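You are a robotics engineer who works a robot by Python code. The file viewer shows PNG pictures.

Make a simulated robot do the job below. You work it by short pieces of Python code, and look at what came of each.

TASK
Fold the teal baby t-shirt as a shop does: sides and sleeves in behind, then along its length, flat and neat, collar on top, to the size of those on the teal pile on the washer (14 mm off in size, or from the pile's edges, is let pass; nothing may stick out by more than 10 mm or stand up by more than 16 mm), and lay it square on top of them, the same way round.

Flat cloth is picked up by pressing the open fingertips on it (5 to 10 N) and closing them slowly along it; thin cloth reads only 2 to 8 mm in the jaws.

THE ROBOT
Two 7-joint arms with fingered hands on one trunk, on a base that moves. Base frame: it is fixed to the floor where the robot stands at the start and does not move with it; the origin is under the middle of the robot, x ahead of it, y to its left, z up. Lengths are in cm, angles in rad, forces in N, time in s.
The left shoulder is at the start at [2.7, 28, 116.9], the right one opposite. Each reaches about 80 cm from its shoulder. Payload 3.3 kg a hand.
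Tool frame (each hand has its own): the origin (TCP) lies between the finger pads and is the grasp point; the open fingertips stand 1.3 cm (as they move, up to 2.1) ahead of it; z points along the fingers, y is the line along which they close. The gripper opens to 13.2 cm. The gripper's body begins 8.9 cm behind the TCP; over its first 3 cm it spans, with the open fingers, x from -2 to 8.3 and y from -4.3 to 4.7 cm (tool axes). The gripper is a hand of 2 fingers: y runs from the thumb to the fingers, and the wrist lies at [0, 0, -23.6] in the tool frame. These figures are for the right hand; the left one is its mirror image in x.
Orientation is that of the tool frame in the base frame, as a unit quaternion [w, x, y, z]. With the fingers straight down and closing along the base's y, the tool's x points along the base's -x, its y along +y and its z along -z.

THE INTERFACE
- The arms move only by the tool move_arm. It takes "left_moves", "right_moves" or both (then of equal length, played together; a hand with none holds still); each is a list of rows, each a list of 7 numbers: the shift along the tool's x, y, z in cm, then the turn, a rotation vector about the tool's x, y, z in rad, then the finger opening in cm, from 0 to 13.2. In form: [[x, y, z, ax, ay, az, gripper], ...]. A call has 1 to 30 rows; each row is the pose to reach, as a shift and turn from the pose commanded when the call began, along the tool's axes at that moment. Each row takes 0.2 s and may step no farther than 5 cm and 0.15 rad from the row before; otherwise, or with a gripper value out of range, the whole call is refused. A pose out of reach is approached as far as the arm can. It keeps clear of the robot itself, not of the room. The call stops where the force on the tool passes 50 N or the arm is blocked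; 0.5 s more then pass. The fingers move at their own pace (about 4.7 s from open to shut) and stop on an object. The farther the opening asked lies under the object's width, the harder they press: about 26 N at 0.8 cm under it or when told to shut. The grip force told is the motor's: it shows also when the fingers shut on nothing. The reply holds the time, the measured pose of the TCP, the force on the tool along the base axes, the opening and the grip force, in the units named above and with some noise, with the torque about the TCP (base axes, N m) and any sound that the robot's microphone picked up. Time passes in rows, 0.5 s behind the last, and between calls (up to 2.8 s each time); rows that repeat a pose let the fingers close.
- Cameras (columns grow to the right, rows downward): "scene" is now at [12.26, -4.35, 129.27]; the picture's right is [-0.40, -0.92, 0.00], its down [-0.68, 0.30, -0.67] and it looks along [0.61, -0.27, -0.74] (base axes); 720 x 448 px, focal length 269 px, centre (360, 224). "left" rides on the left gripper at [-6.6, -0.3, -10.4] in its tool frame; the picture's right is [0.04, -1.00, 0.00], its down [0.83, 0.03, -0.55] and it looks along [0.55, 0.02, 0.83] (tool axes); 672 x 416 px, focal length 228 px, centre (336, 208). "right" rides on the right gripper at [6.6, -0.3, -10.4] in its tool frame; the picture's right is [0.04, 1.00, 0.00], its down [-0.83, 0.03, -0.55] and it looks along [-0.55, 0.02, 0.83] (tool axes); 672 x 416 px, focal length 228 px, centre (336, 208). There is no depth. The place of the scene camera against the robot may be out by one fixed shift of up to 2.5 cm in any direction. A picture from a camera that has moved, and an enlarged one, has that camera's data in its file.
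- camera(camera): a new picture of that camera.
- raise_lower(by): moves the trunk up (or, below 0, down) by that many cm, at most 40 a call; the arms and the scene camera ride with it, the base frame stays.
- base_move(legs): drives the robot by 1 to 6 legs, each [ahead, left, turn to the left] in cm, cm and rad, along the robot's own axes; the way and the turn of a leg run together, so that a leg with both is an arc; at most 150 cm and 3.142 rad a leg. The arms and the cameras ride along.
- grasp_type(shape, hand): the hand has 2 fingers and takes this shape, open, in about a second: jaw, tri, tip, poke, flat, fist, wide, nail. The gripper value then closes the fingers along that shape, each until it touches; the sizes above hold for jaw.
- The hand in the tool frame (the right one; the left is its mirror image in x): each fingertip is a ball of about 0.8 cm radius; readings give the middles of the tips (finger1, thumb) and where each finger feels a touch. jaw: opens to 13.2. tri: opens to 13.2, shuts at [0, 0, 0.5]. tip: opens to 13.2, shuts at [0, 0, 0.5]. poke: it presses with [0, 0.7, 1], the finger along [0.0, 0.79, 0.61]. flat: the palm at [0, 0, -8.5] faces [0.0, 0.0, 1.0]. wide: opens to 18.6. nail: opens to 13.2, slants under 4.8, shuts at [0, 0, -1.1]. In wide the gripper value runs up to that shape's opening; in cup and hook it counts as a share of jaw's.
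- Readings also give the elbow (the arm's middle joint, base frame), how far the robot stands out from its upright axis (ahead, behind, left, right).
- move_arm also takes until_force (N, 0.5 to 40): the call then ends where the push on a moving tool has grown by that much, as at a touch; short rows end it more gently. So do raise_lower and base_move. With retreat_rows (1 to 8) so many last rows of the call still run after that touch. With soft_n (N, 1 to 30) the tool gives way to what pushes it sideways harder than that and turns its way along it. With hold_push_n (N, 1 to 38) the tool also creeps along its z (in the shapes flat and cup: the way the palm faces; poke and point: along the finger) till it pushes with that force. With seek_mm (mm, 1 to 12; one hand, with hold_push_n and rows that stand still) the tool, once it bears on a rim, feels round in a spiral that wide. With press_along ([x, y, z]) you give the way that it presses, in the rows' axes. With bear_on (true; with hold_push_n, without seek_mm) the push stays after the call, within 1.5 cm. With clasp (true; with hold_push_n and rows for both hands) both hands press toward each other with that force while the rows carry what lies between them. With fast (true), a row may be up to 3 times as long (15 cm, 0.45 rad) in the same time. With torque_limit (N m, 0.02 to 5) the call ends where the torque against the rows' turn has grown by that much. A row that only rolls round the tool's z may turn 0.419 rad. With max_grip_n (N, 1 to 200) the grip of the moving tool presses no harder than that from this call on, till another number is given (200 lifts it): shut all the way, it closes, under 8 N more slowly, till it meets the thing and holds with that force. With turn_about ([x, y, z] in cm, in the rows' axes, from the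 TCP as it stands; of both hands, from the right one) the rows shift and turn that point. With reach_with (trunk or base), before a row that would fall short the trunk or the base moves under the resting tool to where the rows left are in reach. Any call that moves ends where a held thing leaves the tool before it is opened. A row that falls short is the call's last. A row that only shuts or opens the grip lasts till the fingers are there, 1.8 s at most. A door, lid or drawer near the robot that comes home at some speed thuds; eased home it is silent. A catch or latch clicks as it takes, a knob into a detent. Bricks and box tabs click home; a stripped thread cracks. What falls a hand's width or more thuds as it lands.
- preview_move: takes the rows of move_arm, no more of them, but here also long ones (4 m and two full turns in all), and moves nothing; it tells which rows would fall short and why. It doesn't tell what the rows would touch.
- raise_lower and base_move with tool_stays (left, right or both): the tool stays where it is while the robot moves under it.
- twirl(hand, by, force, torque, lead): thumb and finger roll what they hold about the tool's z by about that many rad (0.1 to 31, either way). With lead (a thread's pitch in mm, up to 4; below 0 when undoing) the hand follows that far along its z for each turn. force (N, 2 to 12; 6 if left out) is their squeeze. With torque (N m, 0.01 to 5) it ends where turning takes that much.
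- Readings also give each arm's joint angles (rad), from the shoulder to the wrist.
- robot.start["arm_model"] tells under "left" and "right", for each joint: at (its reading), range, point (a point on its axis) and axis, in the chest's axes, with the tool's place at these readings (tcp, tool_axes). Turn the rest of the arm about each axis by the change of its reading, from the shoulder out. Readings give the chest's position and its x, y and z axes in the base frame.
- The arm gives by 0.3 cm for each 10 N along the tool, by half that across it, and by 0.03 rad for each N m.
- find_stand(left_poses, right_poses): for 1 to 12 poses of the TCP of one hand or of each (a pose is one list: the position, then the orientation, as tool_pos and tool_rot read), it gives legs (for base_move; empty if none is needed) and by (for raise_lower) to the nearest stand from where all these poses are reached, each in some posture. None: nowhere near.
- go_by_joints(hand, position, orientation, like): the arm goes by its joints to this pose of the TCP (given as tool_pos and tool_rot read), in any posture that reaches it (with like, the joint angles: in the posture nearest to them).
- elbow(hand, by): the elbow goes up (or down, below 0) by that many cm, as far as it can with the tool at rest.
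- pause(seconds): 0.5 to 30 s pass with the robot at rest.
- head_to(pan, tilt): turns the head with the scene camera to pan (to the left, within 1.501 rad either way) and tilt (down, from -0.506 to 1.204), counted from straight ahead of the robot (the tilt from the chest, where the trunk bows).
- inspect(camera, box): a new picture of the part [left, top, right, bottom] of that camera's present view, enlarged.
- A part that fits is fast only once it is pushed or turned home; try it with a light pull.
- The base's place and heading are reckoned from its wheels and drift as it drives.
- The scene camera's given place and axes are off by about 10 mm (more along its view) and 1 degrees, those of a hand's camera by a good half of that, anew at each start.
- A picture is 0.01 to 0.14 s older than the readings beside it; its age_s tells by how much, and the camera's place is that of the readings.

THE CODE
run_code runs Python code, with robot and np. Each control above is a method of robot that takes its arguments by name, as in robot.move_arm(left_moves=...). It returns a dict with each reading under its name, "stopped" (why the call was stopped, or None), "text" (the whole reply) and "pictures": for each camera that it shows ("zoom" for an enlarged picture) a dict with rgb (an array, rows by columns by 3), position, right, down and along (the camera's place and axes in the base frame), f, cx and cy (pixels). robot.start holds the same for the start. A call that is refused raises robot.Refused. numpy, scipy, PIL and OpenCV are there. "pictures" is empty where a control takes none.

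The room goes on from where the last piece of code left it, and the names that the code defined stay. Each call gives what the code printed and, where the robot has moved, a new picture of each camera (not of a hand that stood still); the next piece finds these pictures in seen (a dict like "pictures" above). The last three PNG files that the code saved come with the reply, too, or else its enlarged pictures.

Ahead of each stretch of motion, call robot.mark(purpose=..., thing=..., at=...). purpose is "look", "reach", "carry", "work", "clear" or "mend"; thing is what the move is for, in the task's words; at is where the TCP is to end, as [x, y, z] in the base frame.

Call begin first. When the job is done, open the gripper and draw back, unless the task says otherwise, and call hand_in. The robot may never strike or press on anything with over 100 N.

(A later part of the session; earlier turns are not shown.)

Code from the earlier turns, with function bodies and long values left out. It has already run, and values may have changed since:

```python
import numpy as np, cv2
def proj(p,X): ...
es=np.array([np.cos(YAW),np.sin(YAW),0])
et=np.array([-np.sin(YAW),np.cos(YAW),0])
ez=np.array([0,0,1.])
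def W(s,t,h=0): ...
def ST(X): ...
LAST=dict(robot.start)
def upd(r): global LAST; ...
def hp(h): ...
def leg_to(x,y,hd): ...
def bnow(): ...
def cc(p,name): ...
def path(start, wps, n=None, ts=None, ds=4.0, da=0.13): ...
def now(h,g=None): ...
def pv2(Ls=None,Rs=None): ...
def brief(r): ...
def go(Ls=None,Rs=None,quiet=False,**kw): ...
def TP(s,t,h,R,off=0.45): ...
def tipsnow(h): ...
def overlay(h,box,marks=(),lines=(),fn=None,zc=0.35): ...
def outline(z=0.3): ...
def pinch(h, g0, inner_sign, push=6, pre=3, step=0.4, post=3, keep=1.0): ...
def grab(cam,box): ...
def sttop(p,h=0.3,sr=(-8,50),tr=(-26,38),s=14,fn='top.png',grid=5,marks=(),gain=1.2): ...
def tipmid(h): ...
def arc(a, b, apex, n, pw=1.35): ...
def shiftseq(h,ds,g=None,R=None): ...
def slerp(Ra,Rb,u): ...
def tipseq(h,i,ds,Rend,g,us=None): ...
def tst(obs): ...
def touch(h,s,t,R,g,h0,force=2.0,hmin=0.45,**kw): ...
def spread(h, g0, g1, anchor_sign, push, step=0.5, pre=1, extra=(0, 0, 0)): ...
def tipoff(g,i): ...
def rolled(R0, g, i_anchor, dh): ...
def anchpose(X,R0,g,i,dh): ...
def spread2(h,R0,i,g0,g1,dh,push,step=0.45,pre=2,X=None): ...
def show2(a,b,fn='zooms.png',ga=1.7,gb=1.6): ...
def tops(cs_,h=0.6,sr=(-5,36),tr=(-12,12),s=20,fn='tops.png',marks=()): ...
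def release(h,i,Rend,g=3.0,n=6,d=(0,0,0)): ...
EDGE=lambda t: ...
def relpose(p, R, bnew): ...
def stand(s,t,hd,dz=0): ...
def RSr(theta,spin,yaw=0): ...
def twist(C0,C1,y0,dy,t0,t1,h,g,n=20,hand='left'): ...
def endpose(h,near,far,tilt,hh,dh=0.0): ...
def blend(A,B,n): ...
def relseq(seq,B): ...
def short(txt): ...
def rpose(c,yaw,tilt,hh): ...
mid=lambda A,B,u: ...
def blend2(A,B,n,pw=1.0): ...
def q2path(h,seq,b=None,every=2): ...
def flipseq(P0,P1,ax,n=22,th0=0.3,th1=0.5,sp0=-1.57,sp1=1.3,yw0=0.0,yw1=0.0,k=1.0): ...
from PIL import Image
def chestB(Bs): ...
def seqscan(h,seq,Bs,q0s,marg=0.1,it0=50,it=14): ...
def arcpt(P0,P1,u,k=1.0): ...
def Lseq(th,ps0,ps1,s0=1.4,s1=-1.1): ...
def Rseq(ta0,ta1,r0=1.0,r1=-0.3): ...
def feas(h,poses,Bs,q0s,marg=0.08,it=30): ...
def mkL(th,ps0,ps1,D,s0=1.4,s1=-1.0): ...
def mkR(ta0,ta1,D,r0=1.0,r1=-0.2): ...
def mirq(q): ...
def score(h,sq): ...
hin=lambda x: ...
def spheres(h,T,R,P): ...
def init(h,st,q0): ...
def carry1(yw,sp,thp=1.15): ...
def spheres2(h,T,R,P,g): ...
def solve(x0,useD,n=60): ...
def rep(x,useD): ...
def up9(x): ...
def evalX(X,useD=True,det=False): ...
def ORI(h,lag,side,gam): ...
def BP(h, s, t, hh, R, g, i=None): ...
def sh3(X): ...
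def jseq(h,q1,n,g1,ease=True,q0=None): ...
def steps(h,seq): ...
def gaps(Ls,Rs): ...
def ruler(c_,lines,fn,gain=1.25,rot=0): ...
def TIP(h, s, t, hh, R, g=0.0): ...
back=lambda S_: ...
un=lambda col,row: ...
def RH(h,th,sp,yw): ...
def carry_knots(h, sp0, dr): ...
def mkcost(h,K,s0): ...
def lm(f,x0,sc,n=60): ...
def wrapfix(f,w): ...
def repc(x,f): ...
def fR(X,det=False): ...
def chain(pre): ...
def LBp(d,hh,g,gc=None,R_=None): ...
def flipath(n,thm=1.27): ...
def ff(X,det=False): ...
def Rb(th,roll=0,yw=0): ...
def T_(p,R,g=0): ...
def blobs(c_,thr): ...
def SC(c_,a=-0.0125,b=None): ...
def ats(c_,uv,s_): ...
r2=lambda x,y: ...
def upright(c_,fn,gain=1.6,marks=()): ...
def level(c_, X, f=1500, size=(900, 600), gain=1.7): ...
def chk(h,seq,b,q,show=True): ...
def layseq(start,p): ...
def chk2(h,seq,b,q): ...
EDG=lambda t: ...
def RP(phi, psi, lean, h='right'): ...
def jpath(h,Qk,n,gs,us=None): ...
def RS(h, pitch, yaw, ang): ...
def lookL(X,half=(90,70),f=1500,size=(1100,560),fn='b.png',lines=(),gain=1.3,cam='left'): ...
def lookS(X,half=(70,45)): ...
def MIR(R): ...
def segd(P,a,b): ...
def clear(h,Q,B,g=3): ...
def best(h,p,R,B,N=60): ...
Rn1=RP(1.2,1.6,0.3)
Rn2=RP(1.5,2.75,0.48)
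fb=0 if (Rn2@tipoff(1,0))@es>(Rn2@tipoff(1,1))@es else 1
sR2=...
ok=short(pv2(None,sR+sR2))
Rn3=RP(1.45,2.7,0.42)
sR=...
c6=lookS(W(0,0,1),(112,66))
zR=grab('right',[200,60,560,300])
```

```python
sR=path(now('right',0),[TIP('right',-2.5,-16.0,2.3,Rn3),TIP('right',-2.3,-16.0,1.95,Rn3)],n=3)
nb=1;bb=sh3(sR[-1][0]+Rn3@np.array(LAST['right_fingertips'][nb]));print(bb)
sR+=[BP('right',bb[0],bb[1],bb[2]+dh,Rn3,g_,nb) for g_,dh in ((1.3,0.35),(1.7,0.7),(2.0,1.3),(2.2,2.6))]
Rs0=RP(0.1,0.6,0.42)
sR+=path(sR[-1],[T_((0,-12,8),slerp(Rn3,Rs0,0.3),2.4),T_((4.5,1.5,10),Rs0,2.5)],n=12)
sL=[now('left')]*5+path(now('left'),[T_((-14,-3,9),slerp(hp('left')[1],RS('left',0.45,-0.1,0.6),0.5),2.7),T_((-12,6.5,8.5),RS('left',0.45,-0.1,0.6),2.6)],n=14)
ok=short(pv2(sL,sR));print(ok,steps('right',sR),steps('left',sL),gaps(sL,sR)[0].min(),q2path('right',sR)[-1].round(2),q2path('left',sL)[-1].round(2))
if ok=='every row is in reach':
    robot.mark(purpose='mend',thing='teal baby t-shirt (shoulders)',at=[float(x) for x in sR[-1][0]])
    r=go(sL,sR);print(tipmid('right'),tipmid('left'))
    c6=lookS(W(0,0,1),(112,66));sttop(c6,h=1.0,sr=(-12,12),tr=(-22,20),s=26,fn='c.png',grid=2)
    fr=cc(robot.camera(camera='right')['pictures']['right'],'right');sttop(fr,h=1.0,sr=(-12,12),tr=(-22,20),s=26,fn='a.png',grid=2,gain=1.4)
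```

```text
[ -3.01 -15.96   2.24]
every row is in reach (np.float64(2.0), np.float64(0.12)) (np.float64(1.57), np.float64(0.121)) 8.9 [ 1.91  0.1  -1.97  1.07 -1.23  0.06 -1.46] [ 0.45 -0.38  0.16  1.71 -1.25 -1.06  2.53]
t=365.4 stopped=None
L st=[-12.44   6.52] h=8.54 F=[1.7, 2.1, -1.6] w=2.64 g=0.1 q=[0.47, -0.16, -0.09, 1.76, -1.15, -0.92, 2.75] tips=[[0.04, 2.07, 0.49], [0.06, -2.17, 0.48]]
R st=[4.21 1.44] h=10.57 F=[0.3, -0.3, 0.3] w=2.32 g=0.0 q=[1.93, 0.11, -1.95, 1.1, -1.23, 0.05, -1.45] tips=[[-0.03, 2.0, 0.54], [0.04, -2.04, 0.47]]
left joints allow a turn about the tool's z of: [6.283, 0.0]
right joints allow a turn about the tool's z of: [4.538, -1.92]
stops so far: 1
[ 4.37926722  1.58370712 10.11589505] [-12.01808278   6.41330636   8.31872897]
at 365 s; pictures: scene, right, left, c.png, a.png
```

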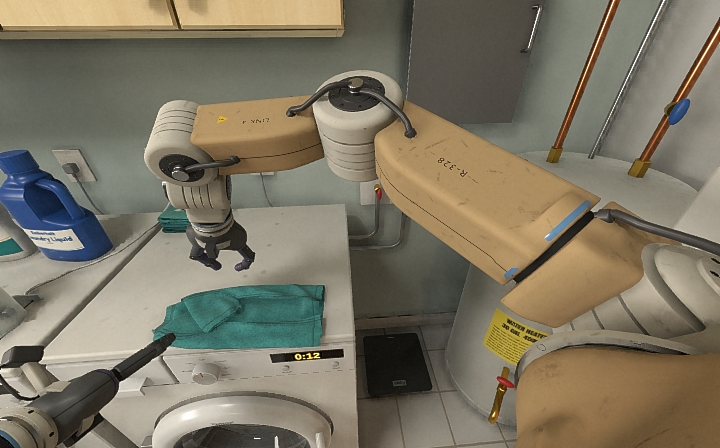

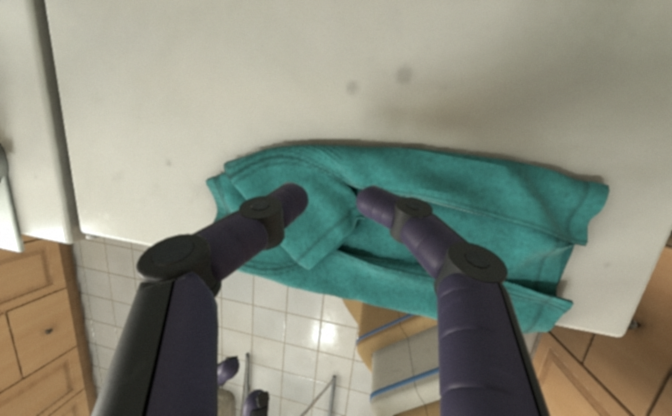

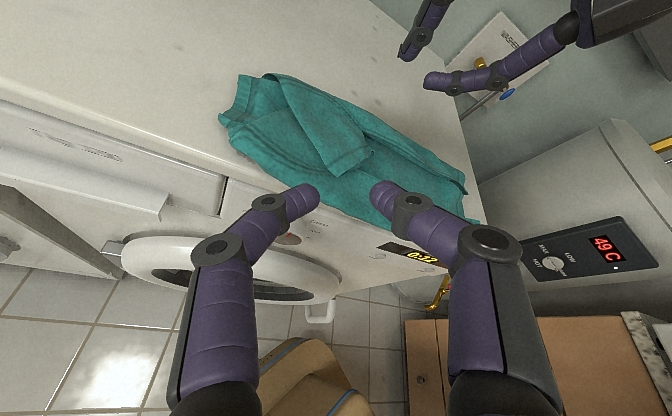

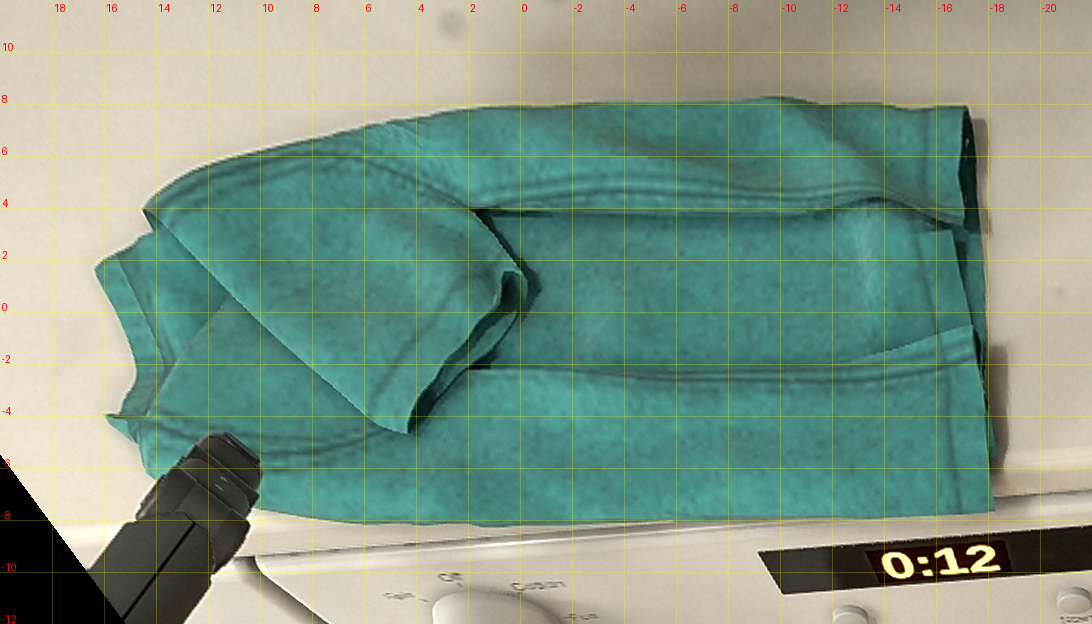

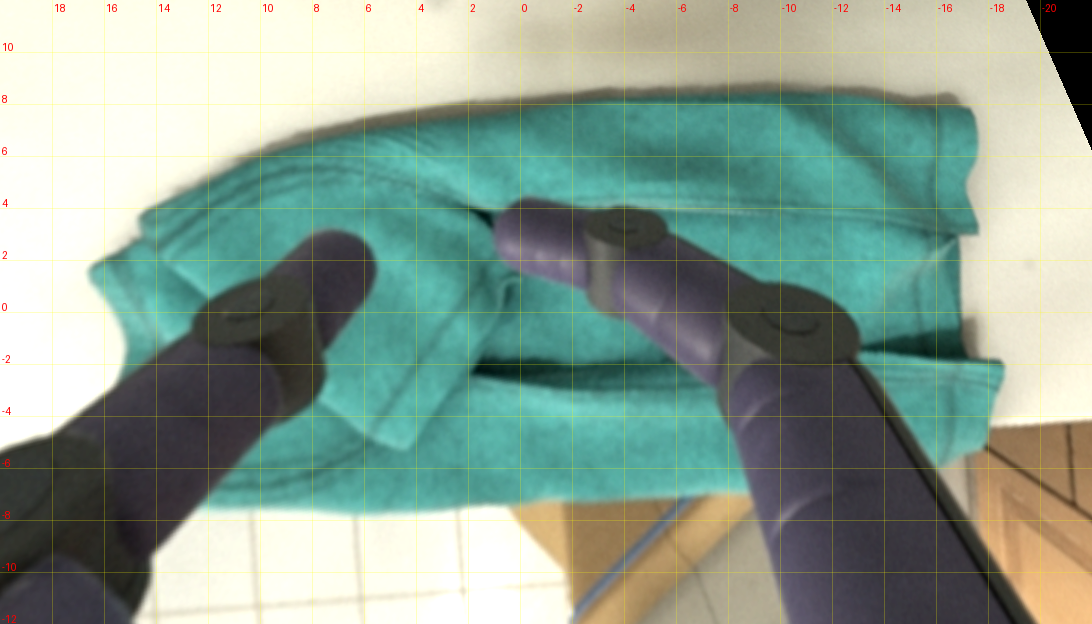

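```python
LLa=lookL(W(-1,13,1.5),half=(75,70),f=1900,size=(1100,640),fn='a.png')
LLb=lookL(W(-1,-14,1),half=(70,60),f=2300,size=(1100,500),fn='b.png')
zR=grab('right',[195,130,315,230]);Image.fromarray(np.clip(zR['rgb']*1.6,0,255).astype('u1')).save('c.png')
```

```text
at 365 s; pictures: a.png, b.png, c.png
```

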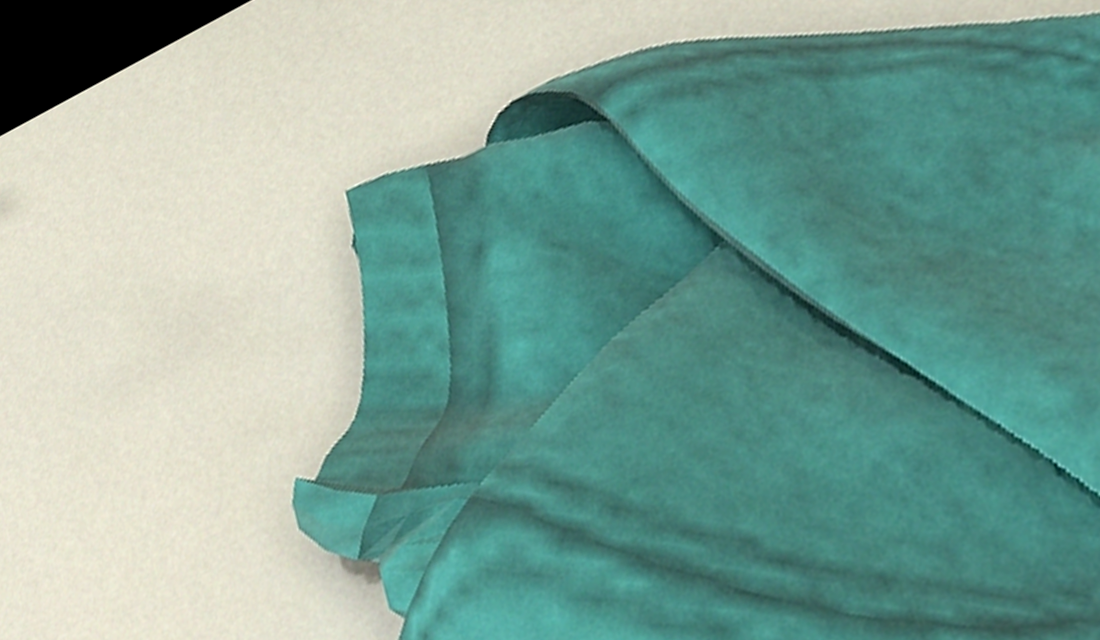

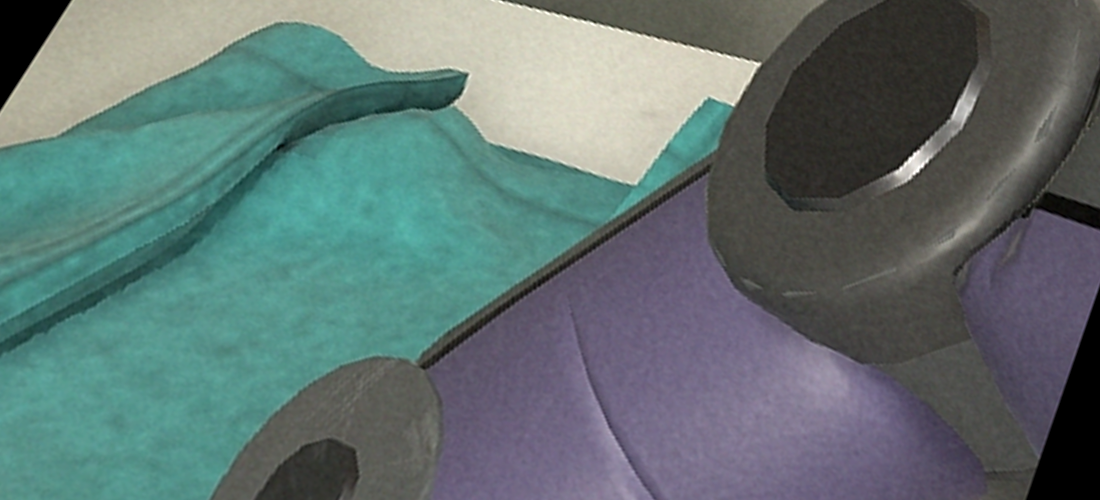

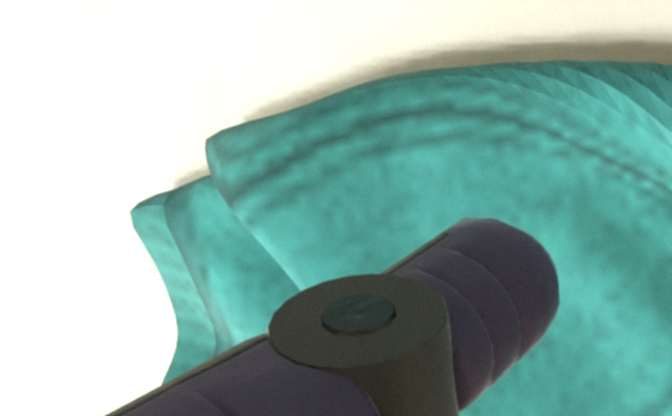

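```python
b_=bnow();Fs_=stand(-48.3,-15.5,0.87,b_[3]);leg=leg_to(*Fs_[:3]);print(leg)
robot.mark(purpose='mend',thing='teal baby t-shirt (shoulders)',at=[float(x) for x in hp('right')[0]+0.7*es+12.4*et])
r=upd(robot.base_move(legs=[leg]));brief(r);print(bnow(),ST(np.array([*bnow()[:2],0])),tipmid('left'),tipmid('right'))
LLa2=lookL(W(-1,13.5,1.3),half=(85,80),f=1900,size=(1100,640),fn='a.png')
fr=cc(robot.camera(camera='right')['pictures']['right'],'right');u_=proj(fr,W(1,14,1));print(u_)
zR=grab('right',[int(u_[0]-90),int(u_[1]-70),int(u_[0]+90),int(u_[1]+70)]);Image.fromarray(np.clip(zR['rgb']*1.5,0,255).astype('u1')).save('b.png')
c6=lookS(W(-1,12,1),(56,38));Image.fromarray(np.clip(c6['rgb']*1.3,0,255).astype('u1')).save('c.png')
```

```text
[9.35475811436679, 8.25163363718601, -0.0040000000000000036]
t=367.8 stopped=None
L st=[-11.74  19.11] h=8.49 F=[1.8, 2.2, -1.9] w=2.64 g=0.1 q=[0.48, -0.12, -0.14, 1.76, -1.12, -0.9, 2.8] tips=[[0.04, 2.07, 0.49], [0.06, -2.17, 0.48]]
R st=[ 5.01 13.99] h=10.49 F=[0.2, -0.6, 0.3] w=2.32 g=0.0 q=[1.93, 0.11, -1.96, 1.1, -1.24, 0.05, -1.45] tips=[[-0.03, 2.0, 0.54], [0.04, -2.04, 0.47]]
stops so far: 1
(-1.42, -36.55, 0.871, 0.20000000000000284) [-48.23375068 -15.42575834] [-11.31703616  18.9992284    8.26872897] [ 5.17740028 14.12857091 10.03507207]
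[345.68918358 225.91610059]
at 368 s; pictures: scene, right, left, a.png, b.png, c.png
```

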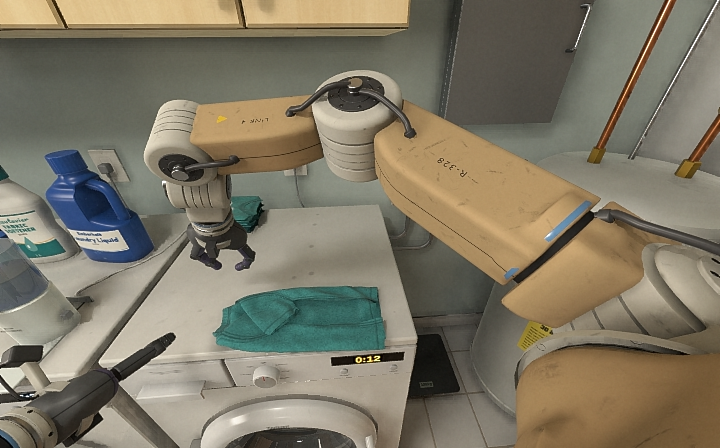

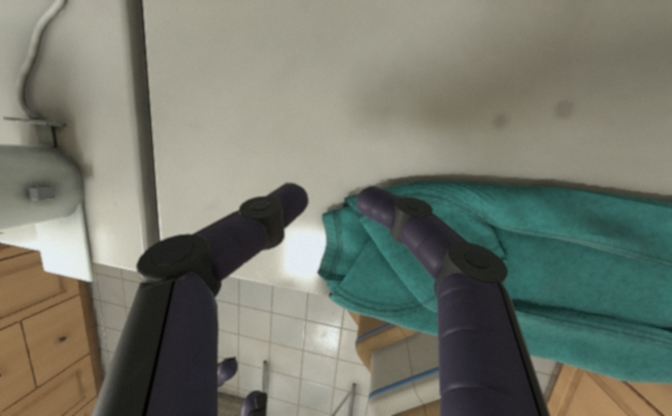

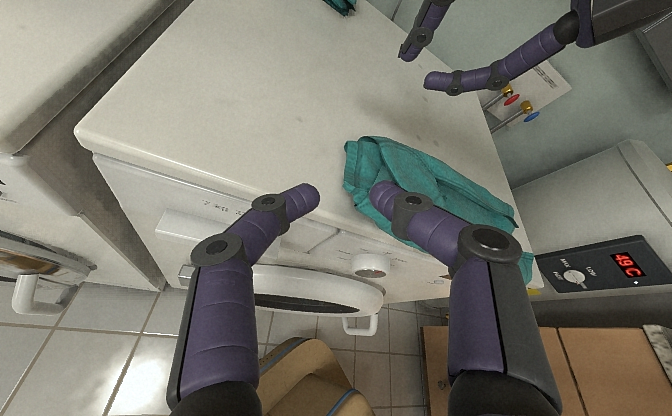

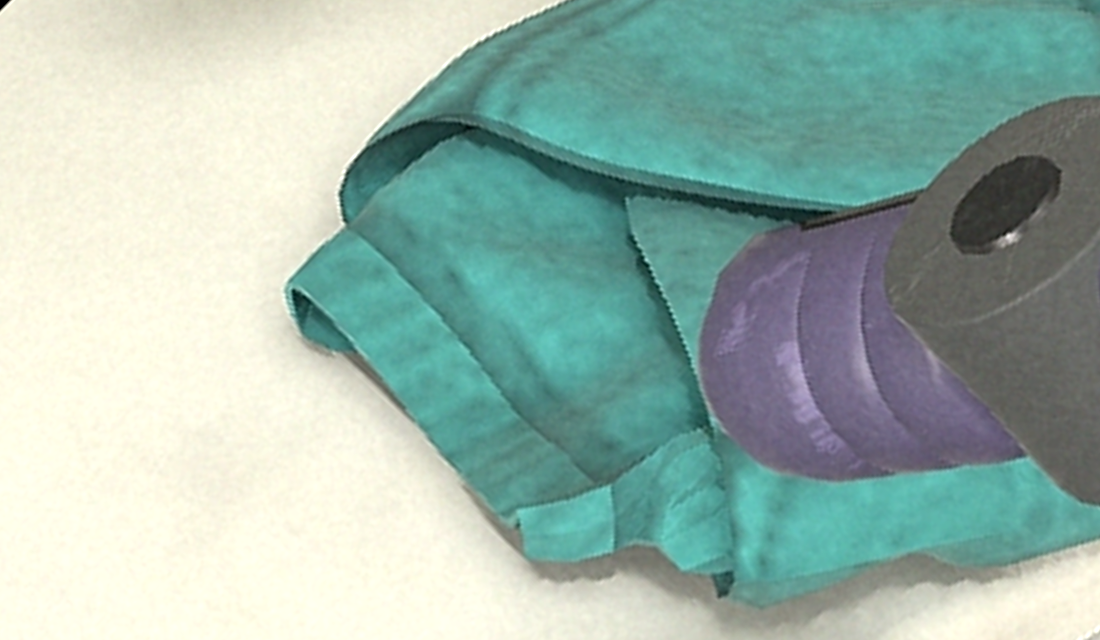

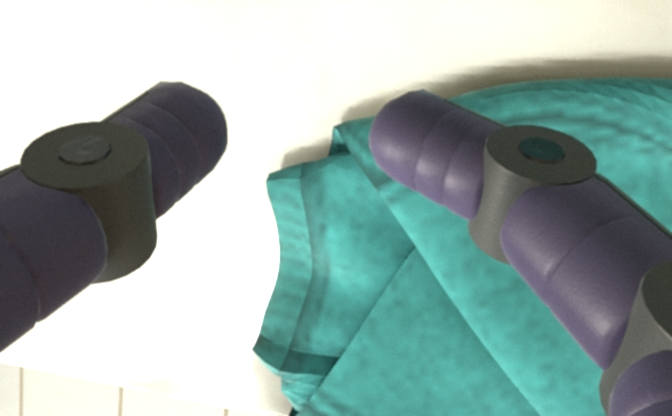

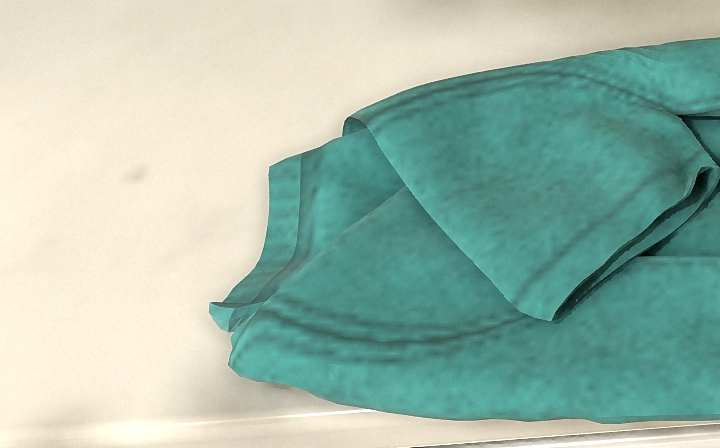

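```python
print('far arch top',tst([(LLa2,440,120),(c6,357,119)]),tst([(LLa2,440,120),(zR,345,135)]))
print('far arch outer',tst([(LLa2,343,195),(c6,344,130)]),tst([(LLa2,343,200),(zR,333,128)]))
print('far collar fold',tst([(LLa2,290,285),(c6,269,166)]),tst([(LLa2,290,285),(zR,268,177)]))
print('near neck tip',tst([(LLa2,520,510),(c6,210,303)]),tst([(LLa2,520,510),(zR,255,348)]))
print('near shoulder',tst([(LLa2,735,590),(c6,229,366)]),tst([(LLa2,765,607),(c6,240,378)]))
print('near seam top',tst([(LLa2,722,450),(c6,258,310)]))
sttop(c6,h=1.3,sr=(-10,10),tr=(6,20),s=45,fn='c.png',grid=1)
sttop(zR,h=1.3,sr=(-10,10),tr=(6,20),s=45,fn='b.png',grid=1,gain=1.4)
```

```text
far arch top (array([ 2.63, 13.24,  2.39]), array([0.04, 0.04])) (array([ 3.39, 13.58,  2.09]), array([0.62, 0.62]))
far arch outer (array([ 3.51, 14.47,  0.88]), array([0.1, 0.1])) (array([ 3.54, 14.6 ,  0.91]), array([0.07, 0.07]))
far collar fold (array([ 1.45, 16.27,  1.29]), array([0.05, 0.05])) (array([ 1.62, 16.31,  1.24]), array([0.07, 0.07]))
near neck tip (array([-4.19, 15.73,  1.39]), array([0.08, 0.08])) (array([-4.16, 15.78,  1.49]), array([0.02, 0.02]))
near shoulder (array([-6.42, 14.12,  1.23]), array([0.04, 0.04])) (array([-6.6 , 13.78,  0.9 ]), array([0.06, 0.06]))
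near seam top (array([-5.1 , 13.49,  2.17]), array([0., 0.]))
at 368 s; pictures: c.png, b.png
```

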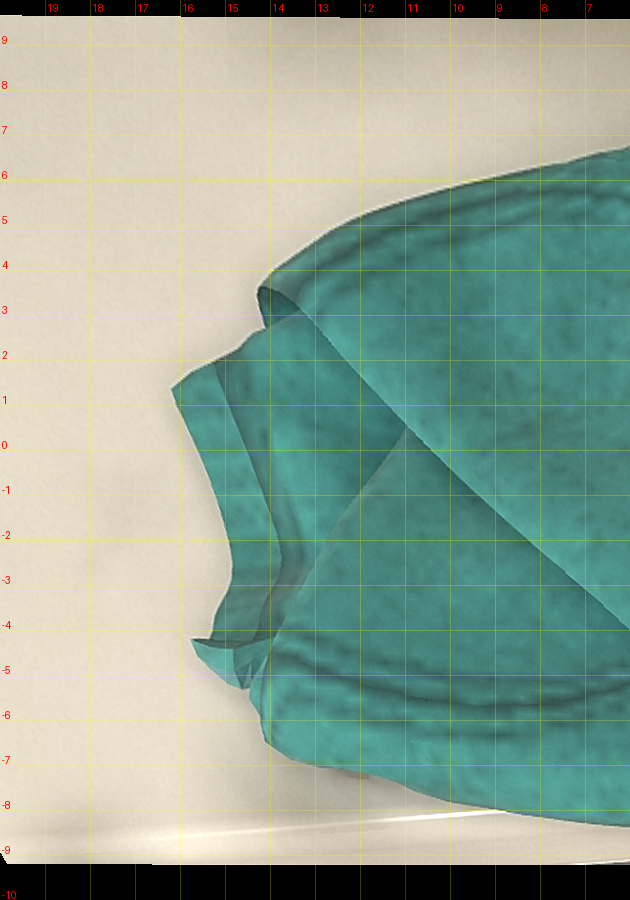

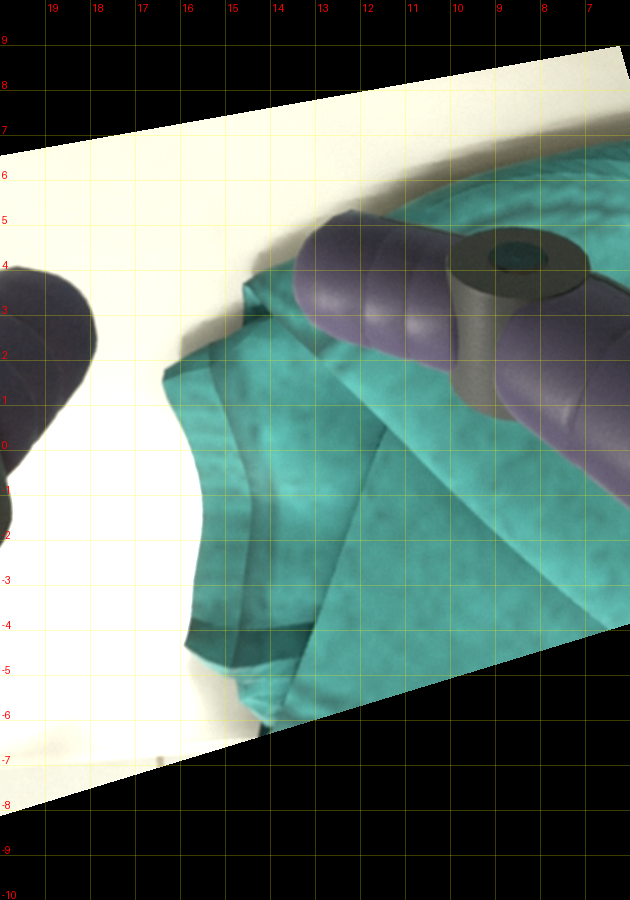

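```python
RLs=RS('left',0.45,0.05,0.6)
print([(RLs@tipoff(2.4,i)@np.c_[es,et,ez]).round(2) for i in (0,1)])
for a in [(-0.62,0.9,0.05),(-0.62,0.9,0.15),(-0.62,2.2,0.25),(-0.62,1.9,0.3)]:
    Rs1=RP(*a);ib=0
    off=[(Rs1@tipoff(2.3,i)@np.c_[es,et,ez]).round(2) for i in (0,1)]
    sR=path(now('right'),[BP('right',3.7,12.3,5,Rs1,2.3,ib),BP('right',3.6,12.35,1.3,Rs1,2.3,ib)],n=9,ts=[5,9])
    sL=path(now('left'),[BP('left',-8.6,16.6,3.5,RLs,2.4,0),BP('left',-7.4,15.6,0.95,RLs,2.4,0)],n=9,ts=[5,9])
    print(a,off,short(pv2(sL,sR)),steps('right',sR),gaps(sL,sR)[0].min(),q2path('right',sR)[-1].round(2),q2path('left',sL)[-1].round(2))
```

```text
[array([-0.13,  1.61, -1.2 ]), array([ 1.02, -1.64,  0.83])]
(-0.62, 0.9, 0.05) [array([-1.09, -1.53, -0.57]), array([ 1.18,  1.64, -0.38])] [('right', '4, 5, 6, 7, 8, 9', '(1 is at the shoulder)')] (np.float64(1.01), np.float64(0.163)) 4.7 [ 1.8  -0.11 -2.55  0.7  -0.79  0.84 -0.6 ] [ 0.32 -0.16 -0.57  1.61 -0.21 -0.81  2.27]
(-0.62, 0.9, 0.15) [array([-1.05, -1.47, -0.76]), array([ 1.19,  1.67, -0.18])] every row is in reach (np.float64(0.96), np.float64(0.157)) 6.8 [ 1.66 -0.22 -2.51  0.33 -1.04  0.82 -0.9 ] [ 0.32 -0.16 -0.57  1.61 -0.21 -0.81  2.27]
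(-0.62, 2.2, 0.25) [array([-1.18, -1.44, -0.61]), array([ 1.1 ,  1.71, -0.31])] [('right', '5, 6, 7, 8, 9', '(1 is at the shoulder)')] (np.float64(1.0), np.float64(0.183)) 7.5 [ 1.66 -0.07 -2.55  0.38 -0.75  1.06 -0.77] [ 0.32 -0.16 -0.57  1.61 -0.21 -0.81  2.27]
(-0.62, 1.9, 0.3) [array([-1.17, -1.37, -0.79]), array([ 1.13,  1.71, -0.11])] every row is in reach (np.float64(0.95), np.float64(0.179)) 7.5 [ 1.64 -0.04 -2.14  0.33 -1.1   0.73 -1.15] [ 0.32 -0.16 -0.57  1.61 -0.21 -0.81  2.27]
at 368 s; pictures: scene
```

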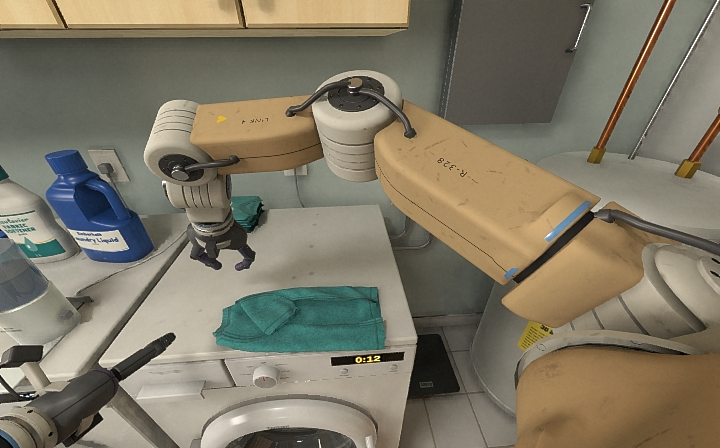

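```python
Rs1=RP(-0.62,0.95,0.17)
sR=path(now('right'),[BP('right',3.8,12.4,4.8,Rs1,2.3,0),BP('right',3.6,12.4,1.35,Rs1,2.3,0)],n=11,ts=[7,11])
sL=path(now('left'),[BP('left',-8.6,16.6,3.5,RLs,2.4,0),BP('left',-7.4,15.6,0.95,RLs,2.4,0)],n=11,ts=[7,11])
ok=short(pv2(sL,sR));print(ok,steps('right',sR))
if ok=='every row is in reach':
    robot.mark(purpose='mend',thing='teal baby t-shirt (shoulders)',at=[float(x) for x in sR[-1][0]])
    r=go(sL,sR,until_force=5);print([sh3(x) for x in tipsnow('left')],[sh3(x) for x in tipsnow('right')])
    LLa2=lookL(W(-2.5,13.5,1.3),half=(120,130),f=1200,size=(1100,700),fn='a.png')
    zR=grab('right',[230,120,440,260]);Image.fromarray(np.clip(zR['rgb']*1.5,0,255).astype('u1')).save('b.png')
    c6=lookS(W(-1,13,1),(56,38));Image.fromarray(np.clip(c6['rgb']*1.3,0,255).astype('u1')).save('c.png')
```

```text
every row is in reach (np.float64(0.91), np.float64(0.112))
t=372.9 stopped=None
L st=[-7.29 13.91] h=2.17 F=[1.9, 1.8, -2.0] w=2.36 g=0.1 q=[0.35, -0.12, -0.63, 1.62, -0.2, -0.81, 2.36] tips=[[0.08, 2.03, 0.52], [0.04, -2.11, 0.56]]
R st=[ 4.67 13.86] h=2.20 F=[0.5, -0.1, 0.8] w=2.30 g=0.0 q=[1.72, -0.13, -2.3, 0.47, -1.11, 0.61, -0.96] tips=[[0.08, 2.0, 0.44], [0.04, -2.04, 0.47]]
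left joints allow a turn about the tool's z of: [6.283, 0.0]
right joints allow a turn about the tool's z of: [4.014, -2.443]
stops so far: 1
[array([-7.43, 15.53,  0.85]), array([-6.19, 12.2 ,  2.97])] [array([ 3.64, 12.27,  1.42]), array([ 5.92, 15.54,  2.09])]
at 373 s; pictures: scene, right, left, a.png, b.png, c.png
```

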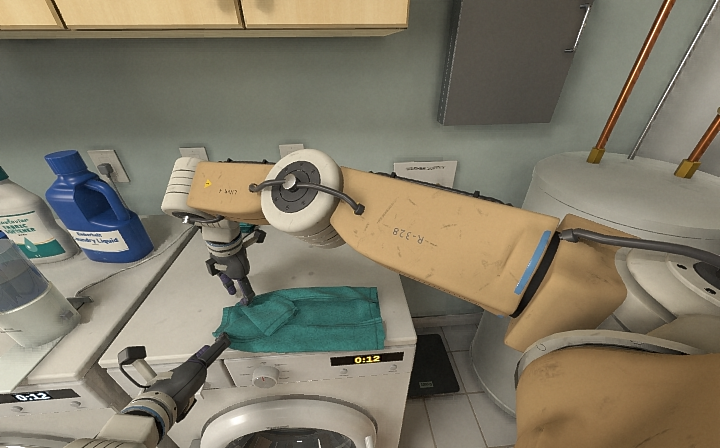

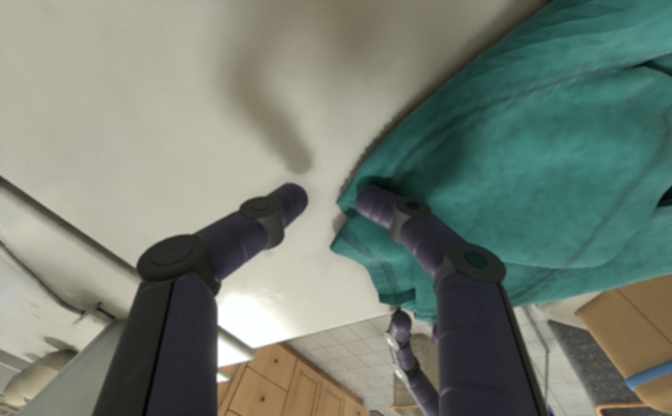

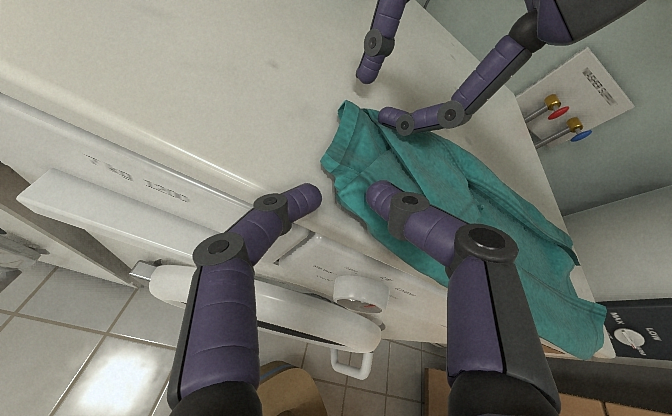

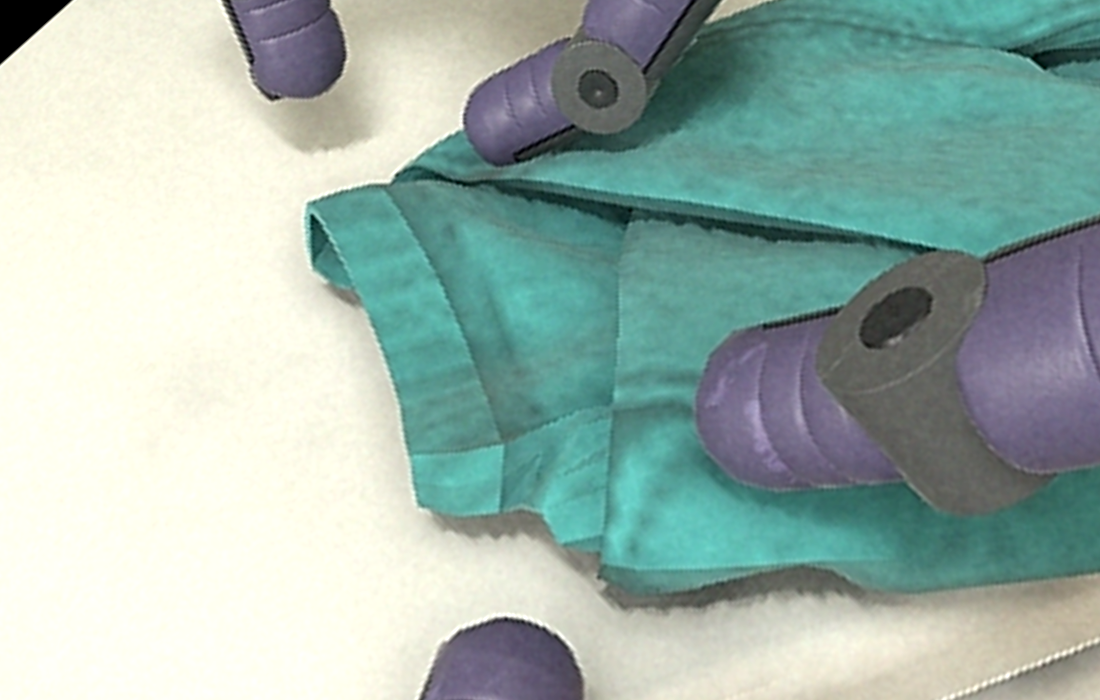

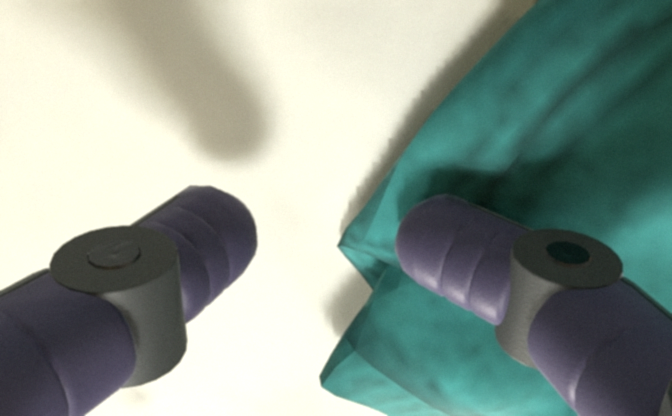

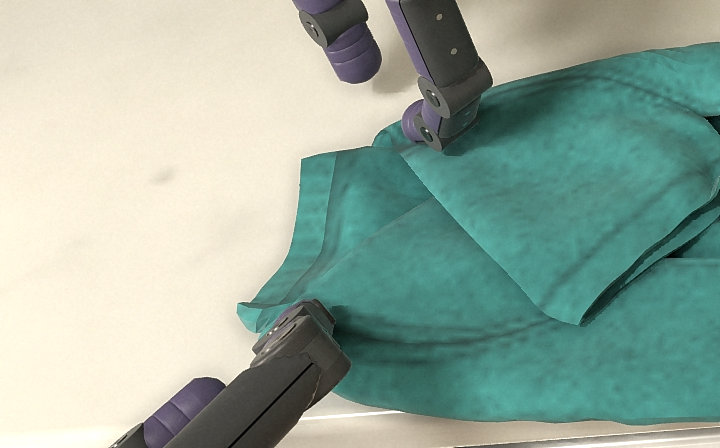

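```python
for a in [(-1.0,2.1,0.35),(-1.0,2.3,0.4),(-1.1,2.25,0.45),(-1.2,2.2,0.5),(-1.2,2.1,0.4),(-1.0,2.3,0.55),(-1.3,2.1,0.5)]:
    R_=RP(*a);off=[(R_@tipoff(0.1,i)@np.c_[es,et,ez]).round(2) for i in (0,1)]
    sR=path(now('right'),[BP('right',3.55,12.5,1.3,R_,2.2,0)],n=6)+[BP('right',3.55,12.5,1.15,R_,0.1,0)]
    print(a,'outer-inner',off[1]-off[0],short(pv2(None,sR)),steps('right',sR),q2path('right',sR)[-1].round(2))
```

```text
(-1.0, 2.1, 0.35) outer-inner [1.44 0.92 0.02] every row is in reach (np.float64(1.06), np.float64(0.086)) [ 1.62 -0.01 -2.16  0.3  -1.09  0.83 -0.8 ]
(-1.0, 2.3, 0.4) outer-inner [ 1.42  0.93 -0.11] every row is in reach (np.float64(1.05), np.float64(0.095)) [ 1.66  0.05 -2.42  0.46 -0.69  1.05 -0.42]
(-1.1, 2.25, 0.45) outer-inner [ 1.49  0.8  -0.15] every row is in reach (np.float64(1.05), np.float64(0.112)) [ 1.6   0.04 -2.28  0.33 -0.89  1.03 -0.55]
(-1.2, 2.2, 0.5) outer-inner [ 1.56  0.65 -0.21] every row is in reach (np.float64(1.04), np.float64(0.129)) [ 1.58  0.07 -2.11  0.3  -1.01  0.94 -0.62]
(-1.2, 2.1, 0.4) outer-inner [ 1.57  0.64 -0.11] every row is in reach (np.float64(1.05), np.float64(0.118)) [ 1.6   0.03 -2.02  0.3  -1.14  0.76 -0.69]
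(-1.0, 2.3, 0.55) outer-inner [ 1.41  0.95 -0.14] every row is in reach (np.float64(1.05), np.float64(0.114)) [ 1.6   0.12 -2.28  0.41 -0.7   1.09 -0.54]
(-1.3, 2.1, 0.5) outer-inner [ 1.61  0.5  -0.21] every row is in reach (np.float64(1.04), np.float64(0.141)) [ 1.56  0.11 -1.77  0.3  -1.21  0.62 -0.75]
at 373 s; pictures: scene
```

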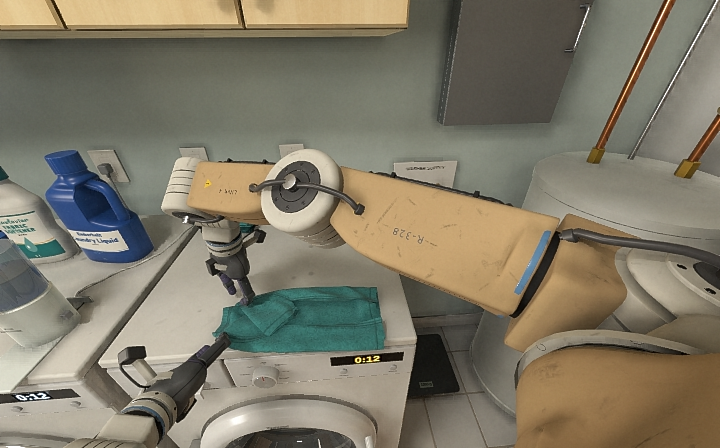

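```python
Rs1=RP(-1.0,2.3,0.42)
sR=path(now('right'),[BP('right',3.5,12.5,1.5,Rs1,2.1,0)],n=5)
sR+=[BP('right',3.5,12.5,h_,Rs1,g_,0) for g_,h_ in ((1.7,1.25),(1.25,1.15))]+[BP('right',3.5,12.5,h_,Rs1,g_,0)[:2]+(0,) for g_,h_ in ((0.85,1.15),(0.5,1.15),(0.25,1.2),(0.15,1.2),(0.15,1.2),(0.15,1.2))]
sL=[BP('left',-7.4+0.55*u_,15.55-1.05*u_,0.92,RLs,2.4-0.3*u_,0) for u_ in np.linspace(0.2,1,5)]
sL+=[BP('left',-6.8,t_,0.92,RLs,g_,0) for g_,t_ in ((1.7,14.45),(1.25,14.4))]+[BP('left',-6.8,t_,0.92,RLs,g_,0)[:2]+(0,) for g_,t_ in ((0.85,14.35),(0.5,14.3),(0.25,14.25),(0.15,14.25),(0.15,14.25),(0.15,14.25))]
ok=short(pv2(sL,sR));print(ok,steps('right',sR),gaps(sL,sR)[0].min())
if ok=='every row is in reach':
    robot.mark(purpose='mend',thing='teal baby t-shirt (shoulders)',at=[float(x) for x in sR[-1][0]])
    r=go(sL,sR,max_grip_n=18);print([sh3(x) for x in tipsnow('left')],[sh3(x) for x in tipsnow('right')])
    LLa2=lookL(W(-2.5,13.5,1.3),half=(120,130),f=1200,size=(1100,700),fn='a.png')
    zR=grab('right',[230,120,440,260]);Image.fromarray(np.clip(zR['rgb']*1.5,0,255).astype('u1')).save('b.png')
    c6=lookS(W(-1,13,1),(56,38));Image.fromarray(np.clip(c6['rgb']*1.3,0,255).astype('u1')).save('c.png')
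```

```text
every row is in reach (np.float64(0.31), np.float64(0.117)) 6.9
t=375.9 stopped=None
L st=[-7.02 13.49] h=1.57 F=[2.0, 1.8, -1.7] w=0.91 g=17.4 q=[0.37, -0.1, -0.68, 1.6, -0.16, -0.8, 2.37] tips=[[0.0, 0.68, 0.13], [0.04, -0.97, 0.27]]
R st=[ 4.39 12.63] h=1.63 F=[0.6, -0.1, 3.0] w=0.00 g=18.0 q=[1.65, 0.04, -2.35, 0.4, -0.83, 1.06, -0.56] tips=[[-0.06, 0.63, 0.75], [0.02, -0.34, 0.5]]
left_mean force: [1.91, 1.74, -1.71]
right_mean force: [0.75, -0.15, 2.93]
left joints allow a turn about the tool's z of: [6.283, 0.0]
right joints allow a turn about the tool's z of: [3.491, -2.793]
stops so far: 1
[array([-7.1 , 14.05,  1.17]), array([-6.51, 12.69,  1.91])] [array([ 3.63, 12.55,  1.01]), array([ 4.54, 12.95,  1.14])]
at 376 s; pictures: scene, right, left, a.png, b.png, c.png
```

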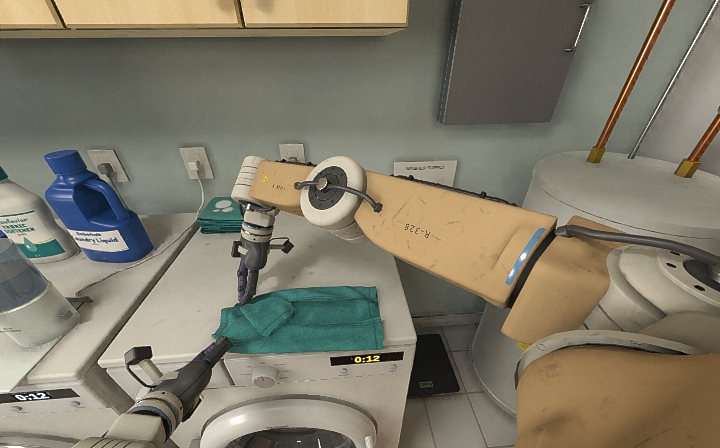

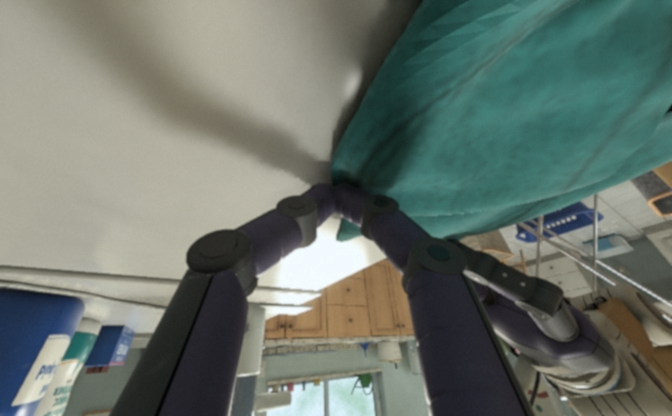

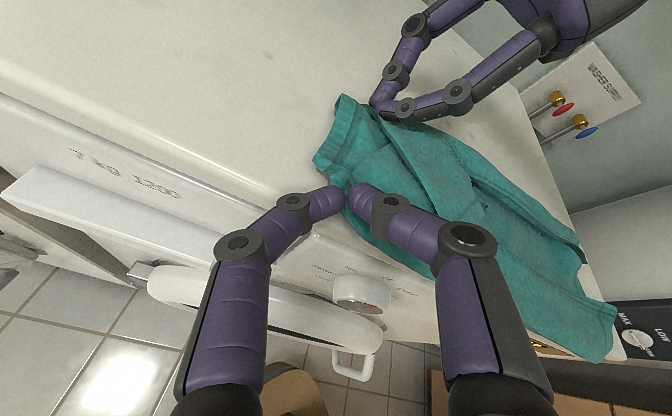

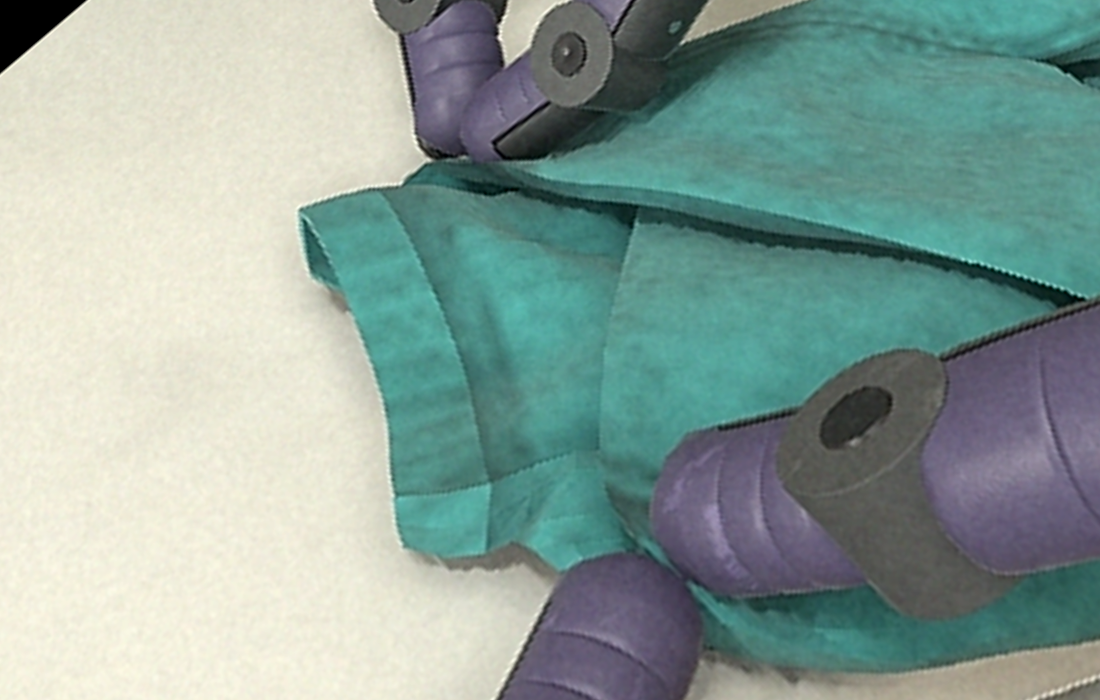

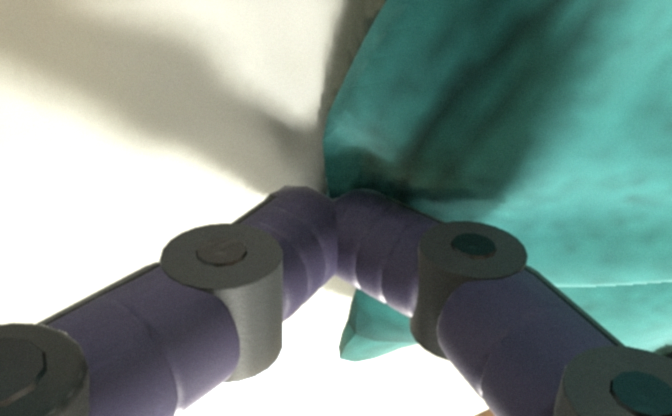

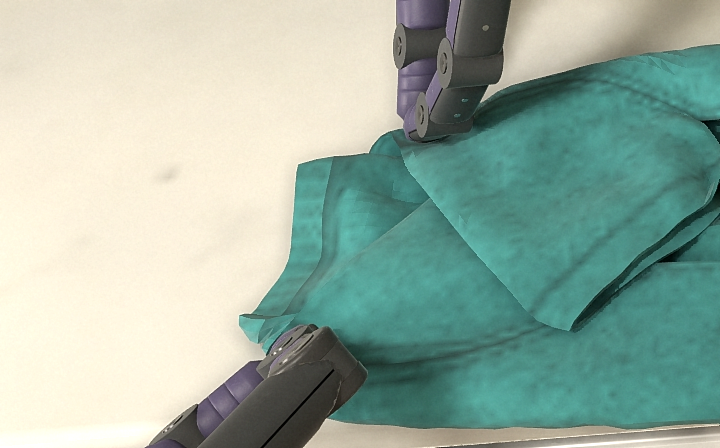

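```python
sR=path(now('right',0),[TIP('right',4.2,12.7,2.9,Rs1)],n=4)
sL=path(now('left',0),[TIP('left',-6.9,13.3,3.0,RLs)],n=4)
robot.mark(purpose='mend',thing='teal baby t-shirt (shoulders)',at=[float(x) for x in sR[-1][0]])
r=go(sL,sR);print([sh3(x) for x in tipsnow('left')],[sh3(x) for x in tipsnow('right')])
LLa2=lookL(W(-2.5,13.5,2),half=(120,130),f=1200,size=(1100,700),fn='a.png')
zR=grab('right',[230,120,440,260]);Image.fromarray(np.clip(zR['rgb']*1.5,0,255).astype('u1')).save('b.png')
c6=lookS(W(-1,13,1),(56,38));Image.fromarray(np.clip(c6['rgb']*1.3,0,255).astype('u1')).save('c.png')
```

```text
t=377.9 stopped=None
L st=[-7.01 13.48] h=3.02 F=[1.9, 2.0, -2.0] w=0.91 g=18.1 q=[0.37, -0.12, -0.66, 1.64, -0.17, -0.84, 2.38] tips=[[0.0, 0.68, 0.13], [0.04, -0.97, 0.27]]
R st=[ 4.49 12.62] h=3.39 F=[0.2, -0.1, 0.2] w=0.00 g=3.1 q=[1.69, 0.05, -2.35, 0.42, -0.87, 1.07, -0.57] tips=[[0.04, 0.53, 0.55], [-0.05, -0.53, 0.53]]
left joints allow a turn about the tool's z of: [6.283, 0.0]
right joints allow a turn about the tool's z of: [3.491, -2.793]
stops so far: 1
[array([-7.09, 14.04,  2.62]), array([-6.5 , 12.68,  3.37])] [array([ 3.92, 12.46,  2.91]), array([ 4.76, 13.11,  2.89])]
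at 378 s; pictures: scene, right, left, a.png, b.png, c.png
```

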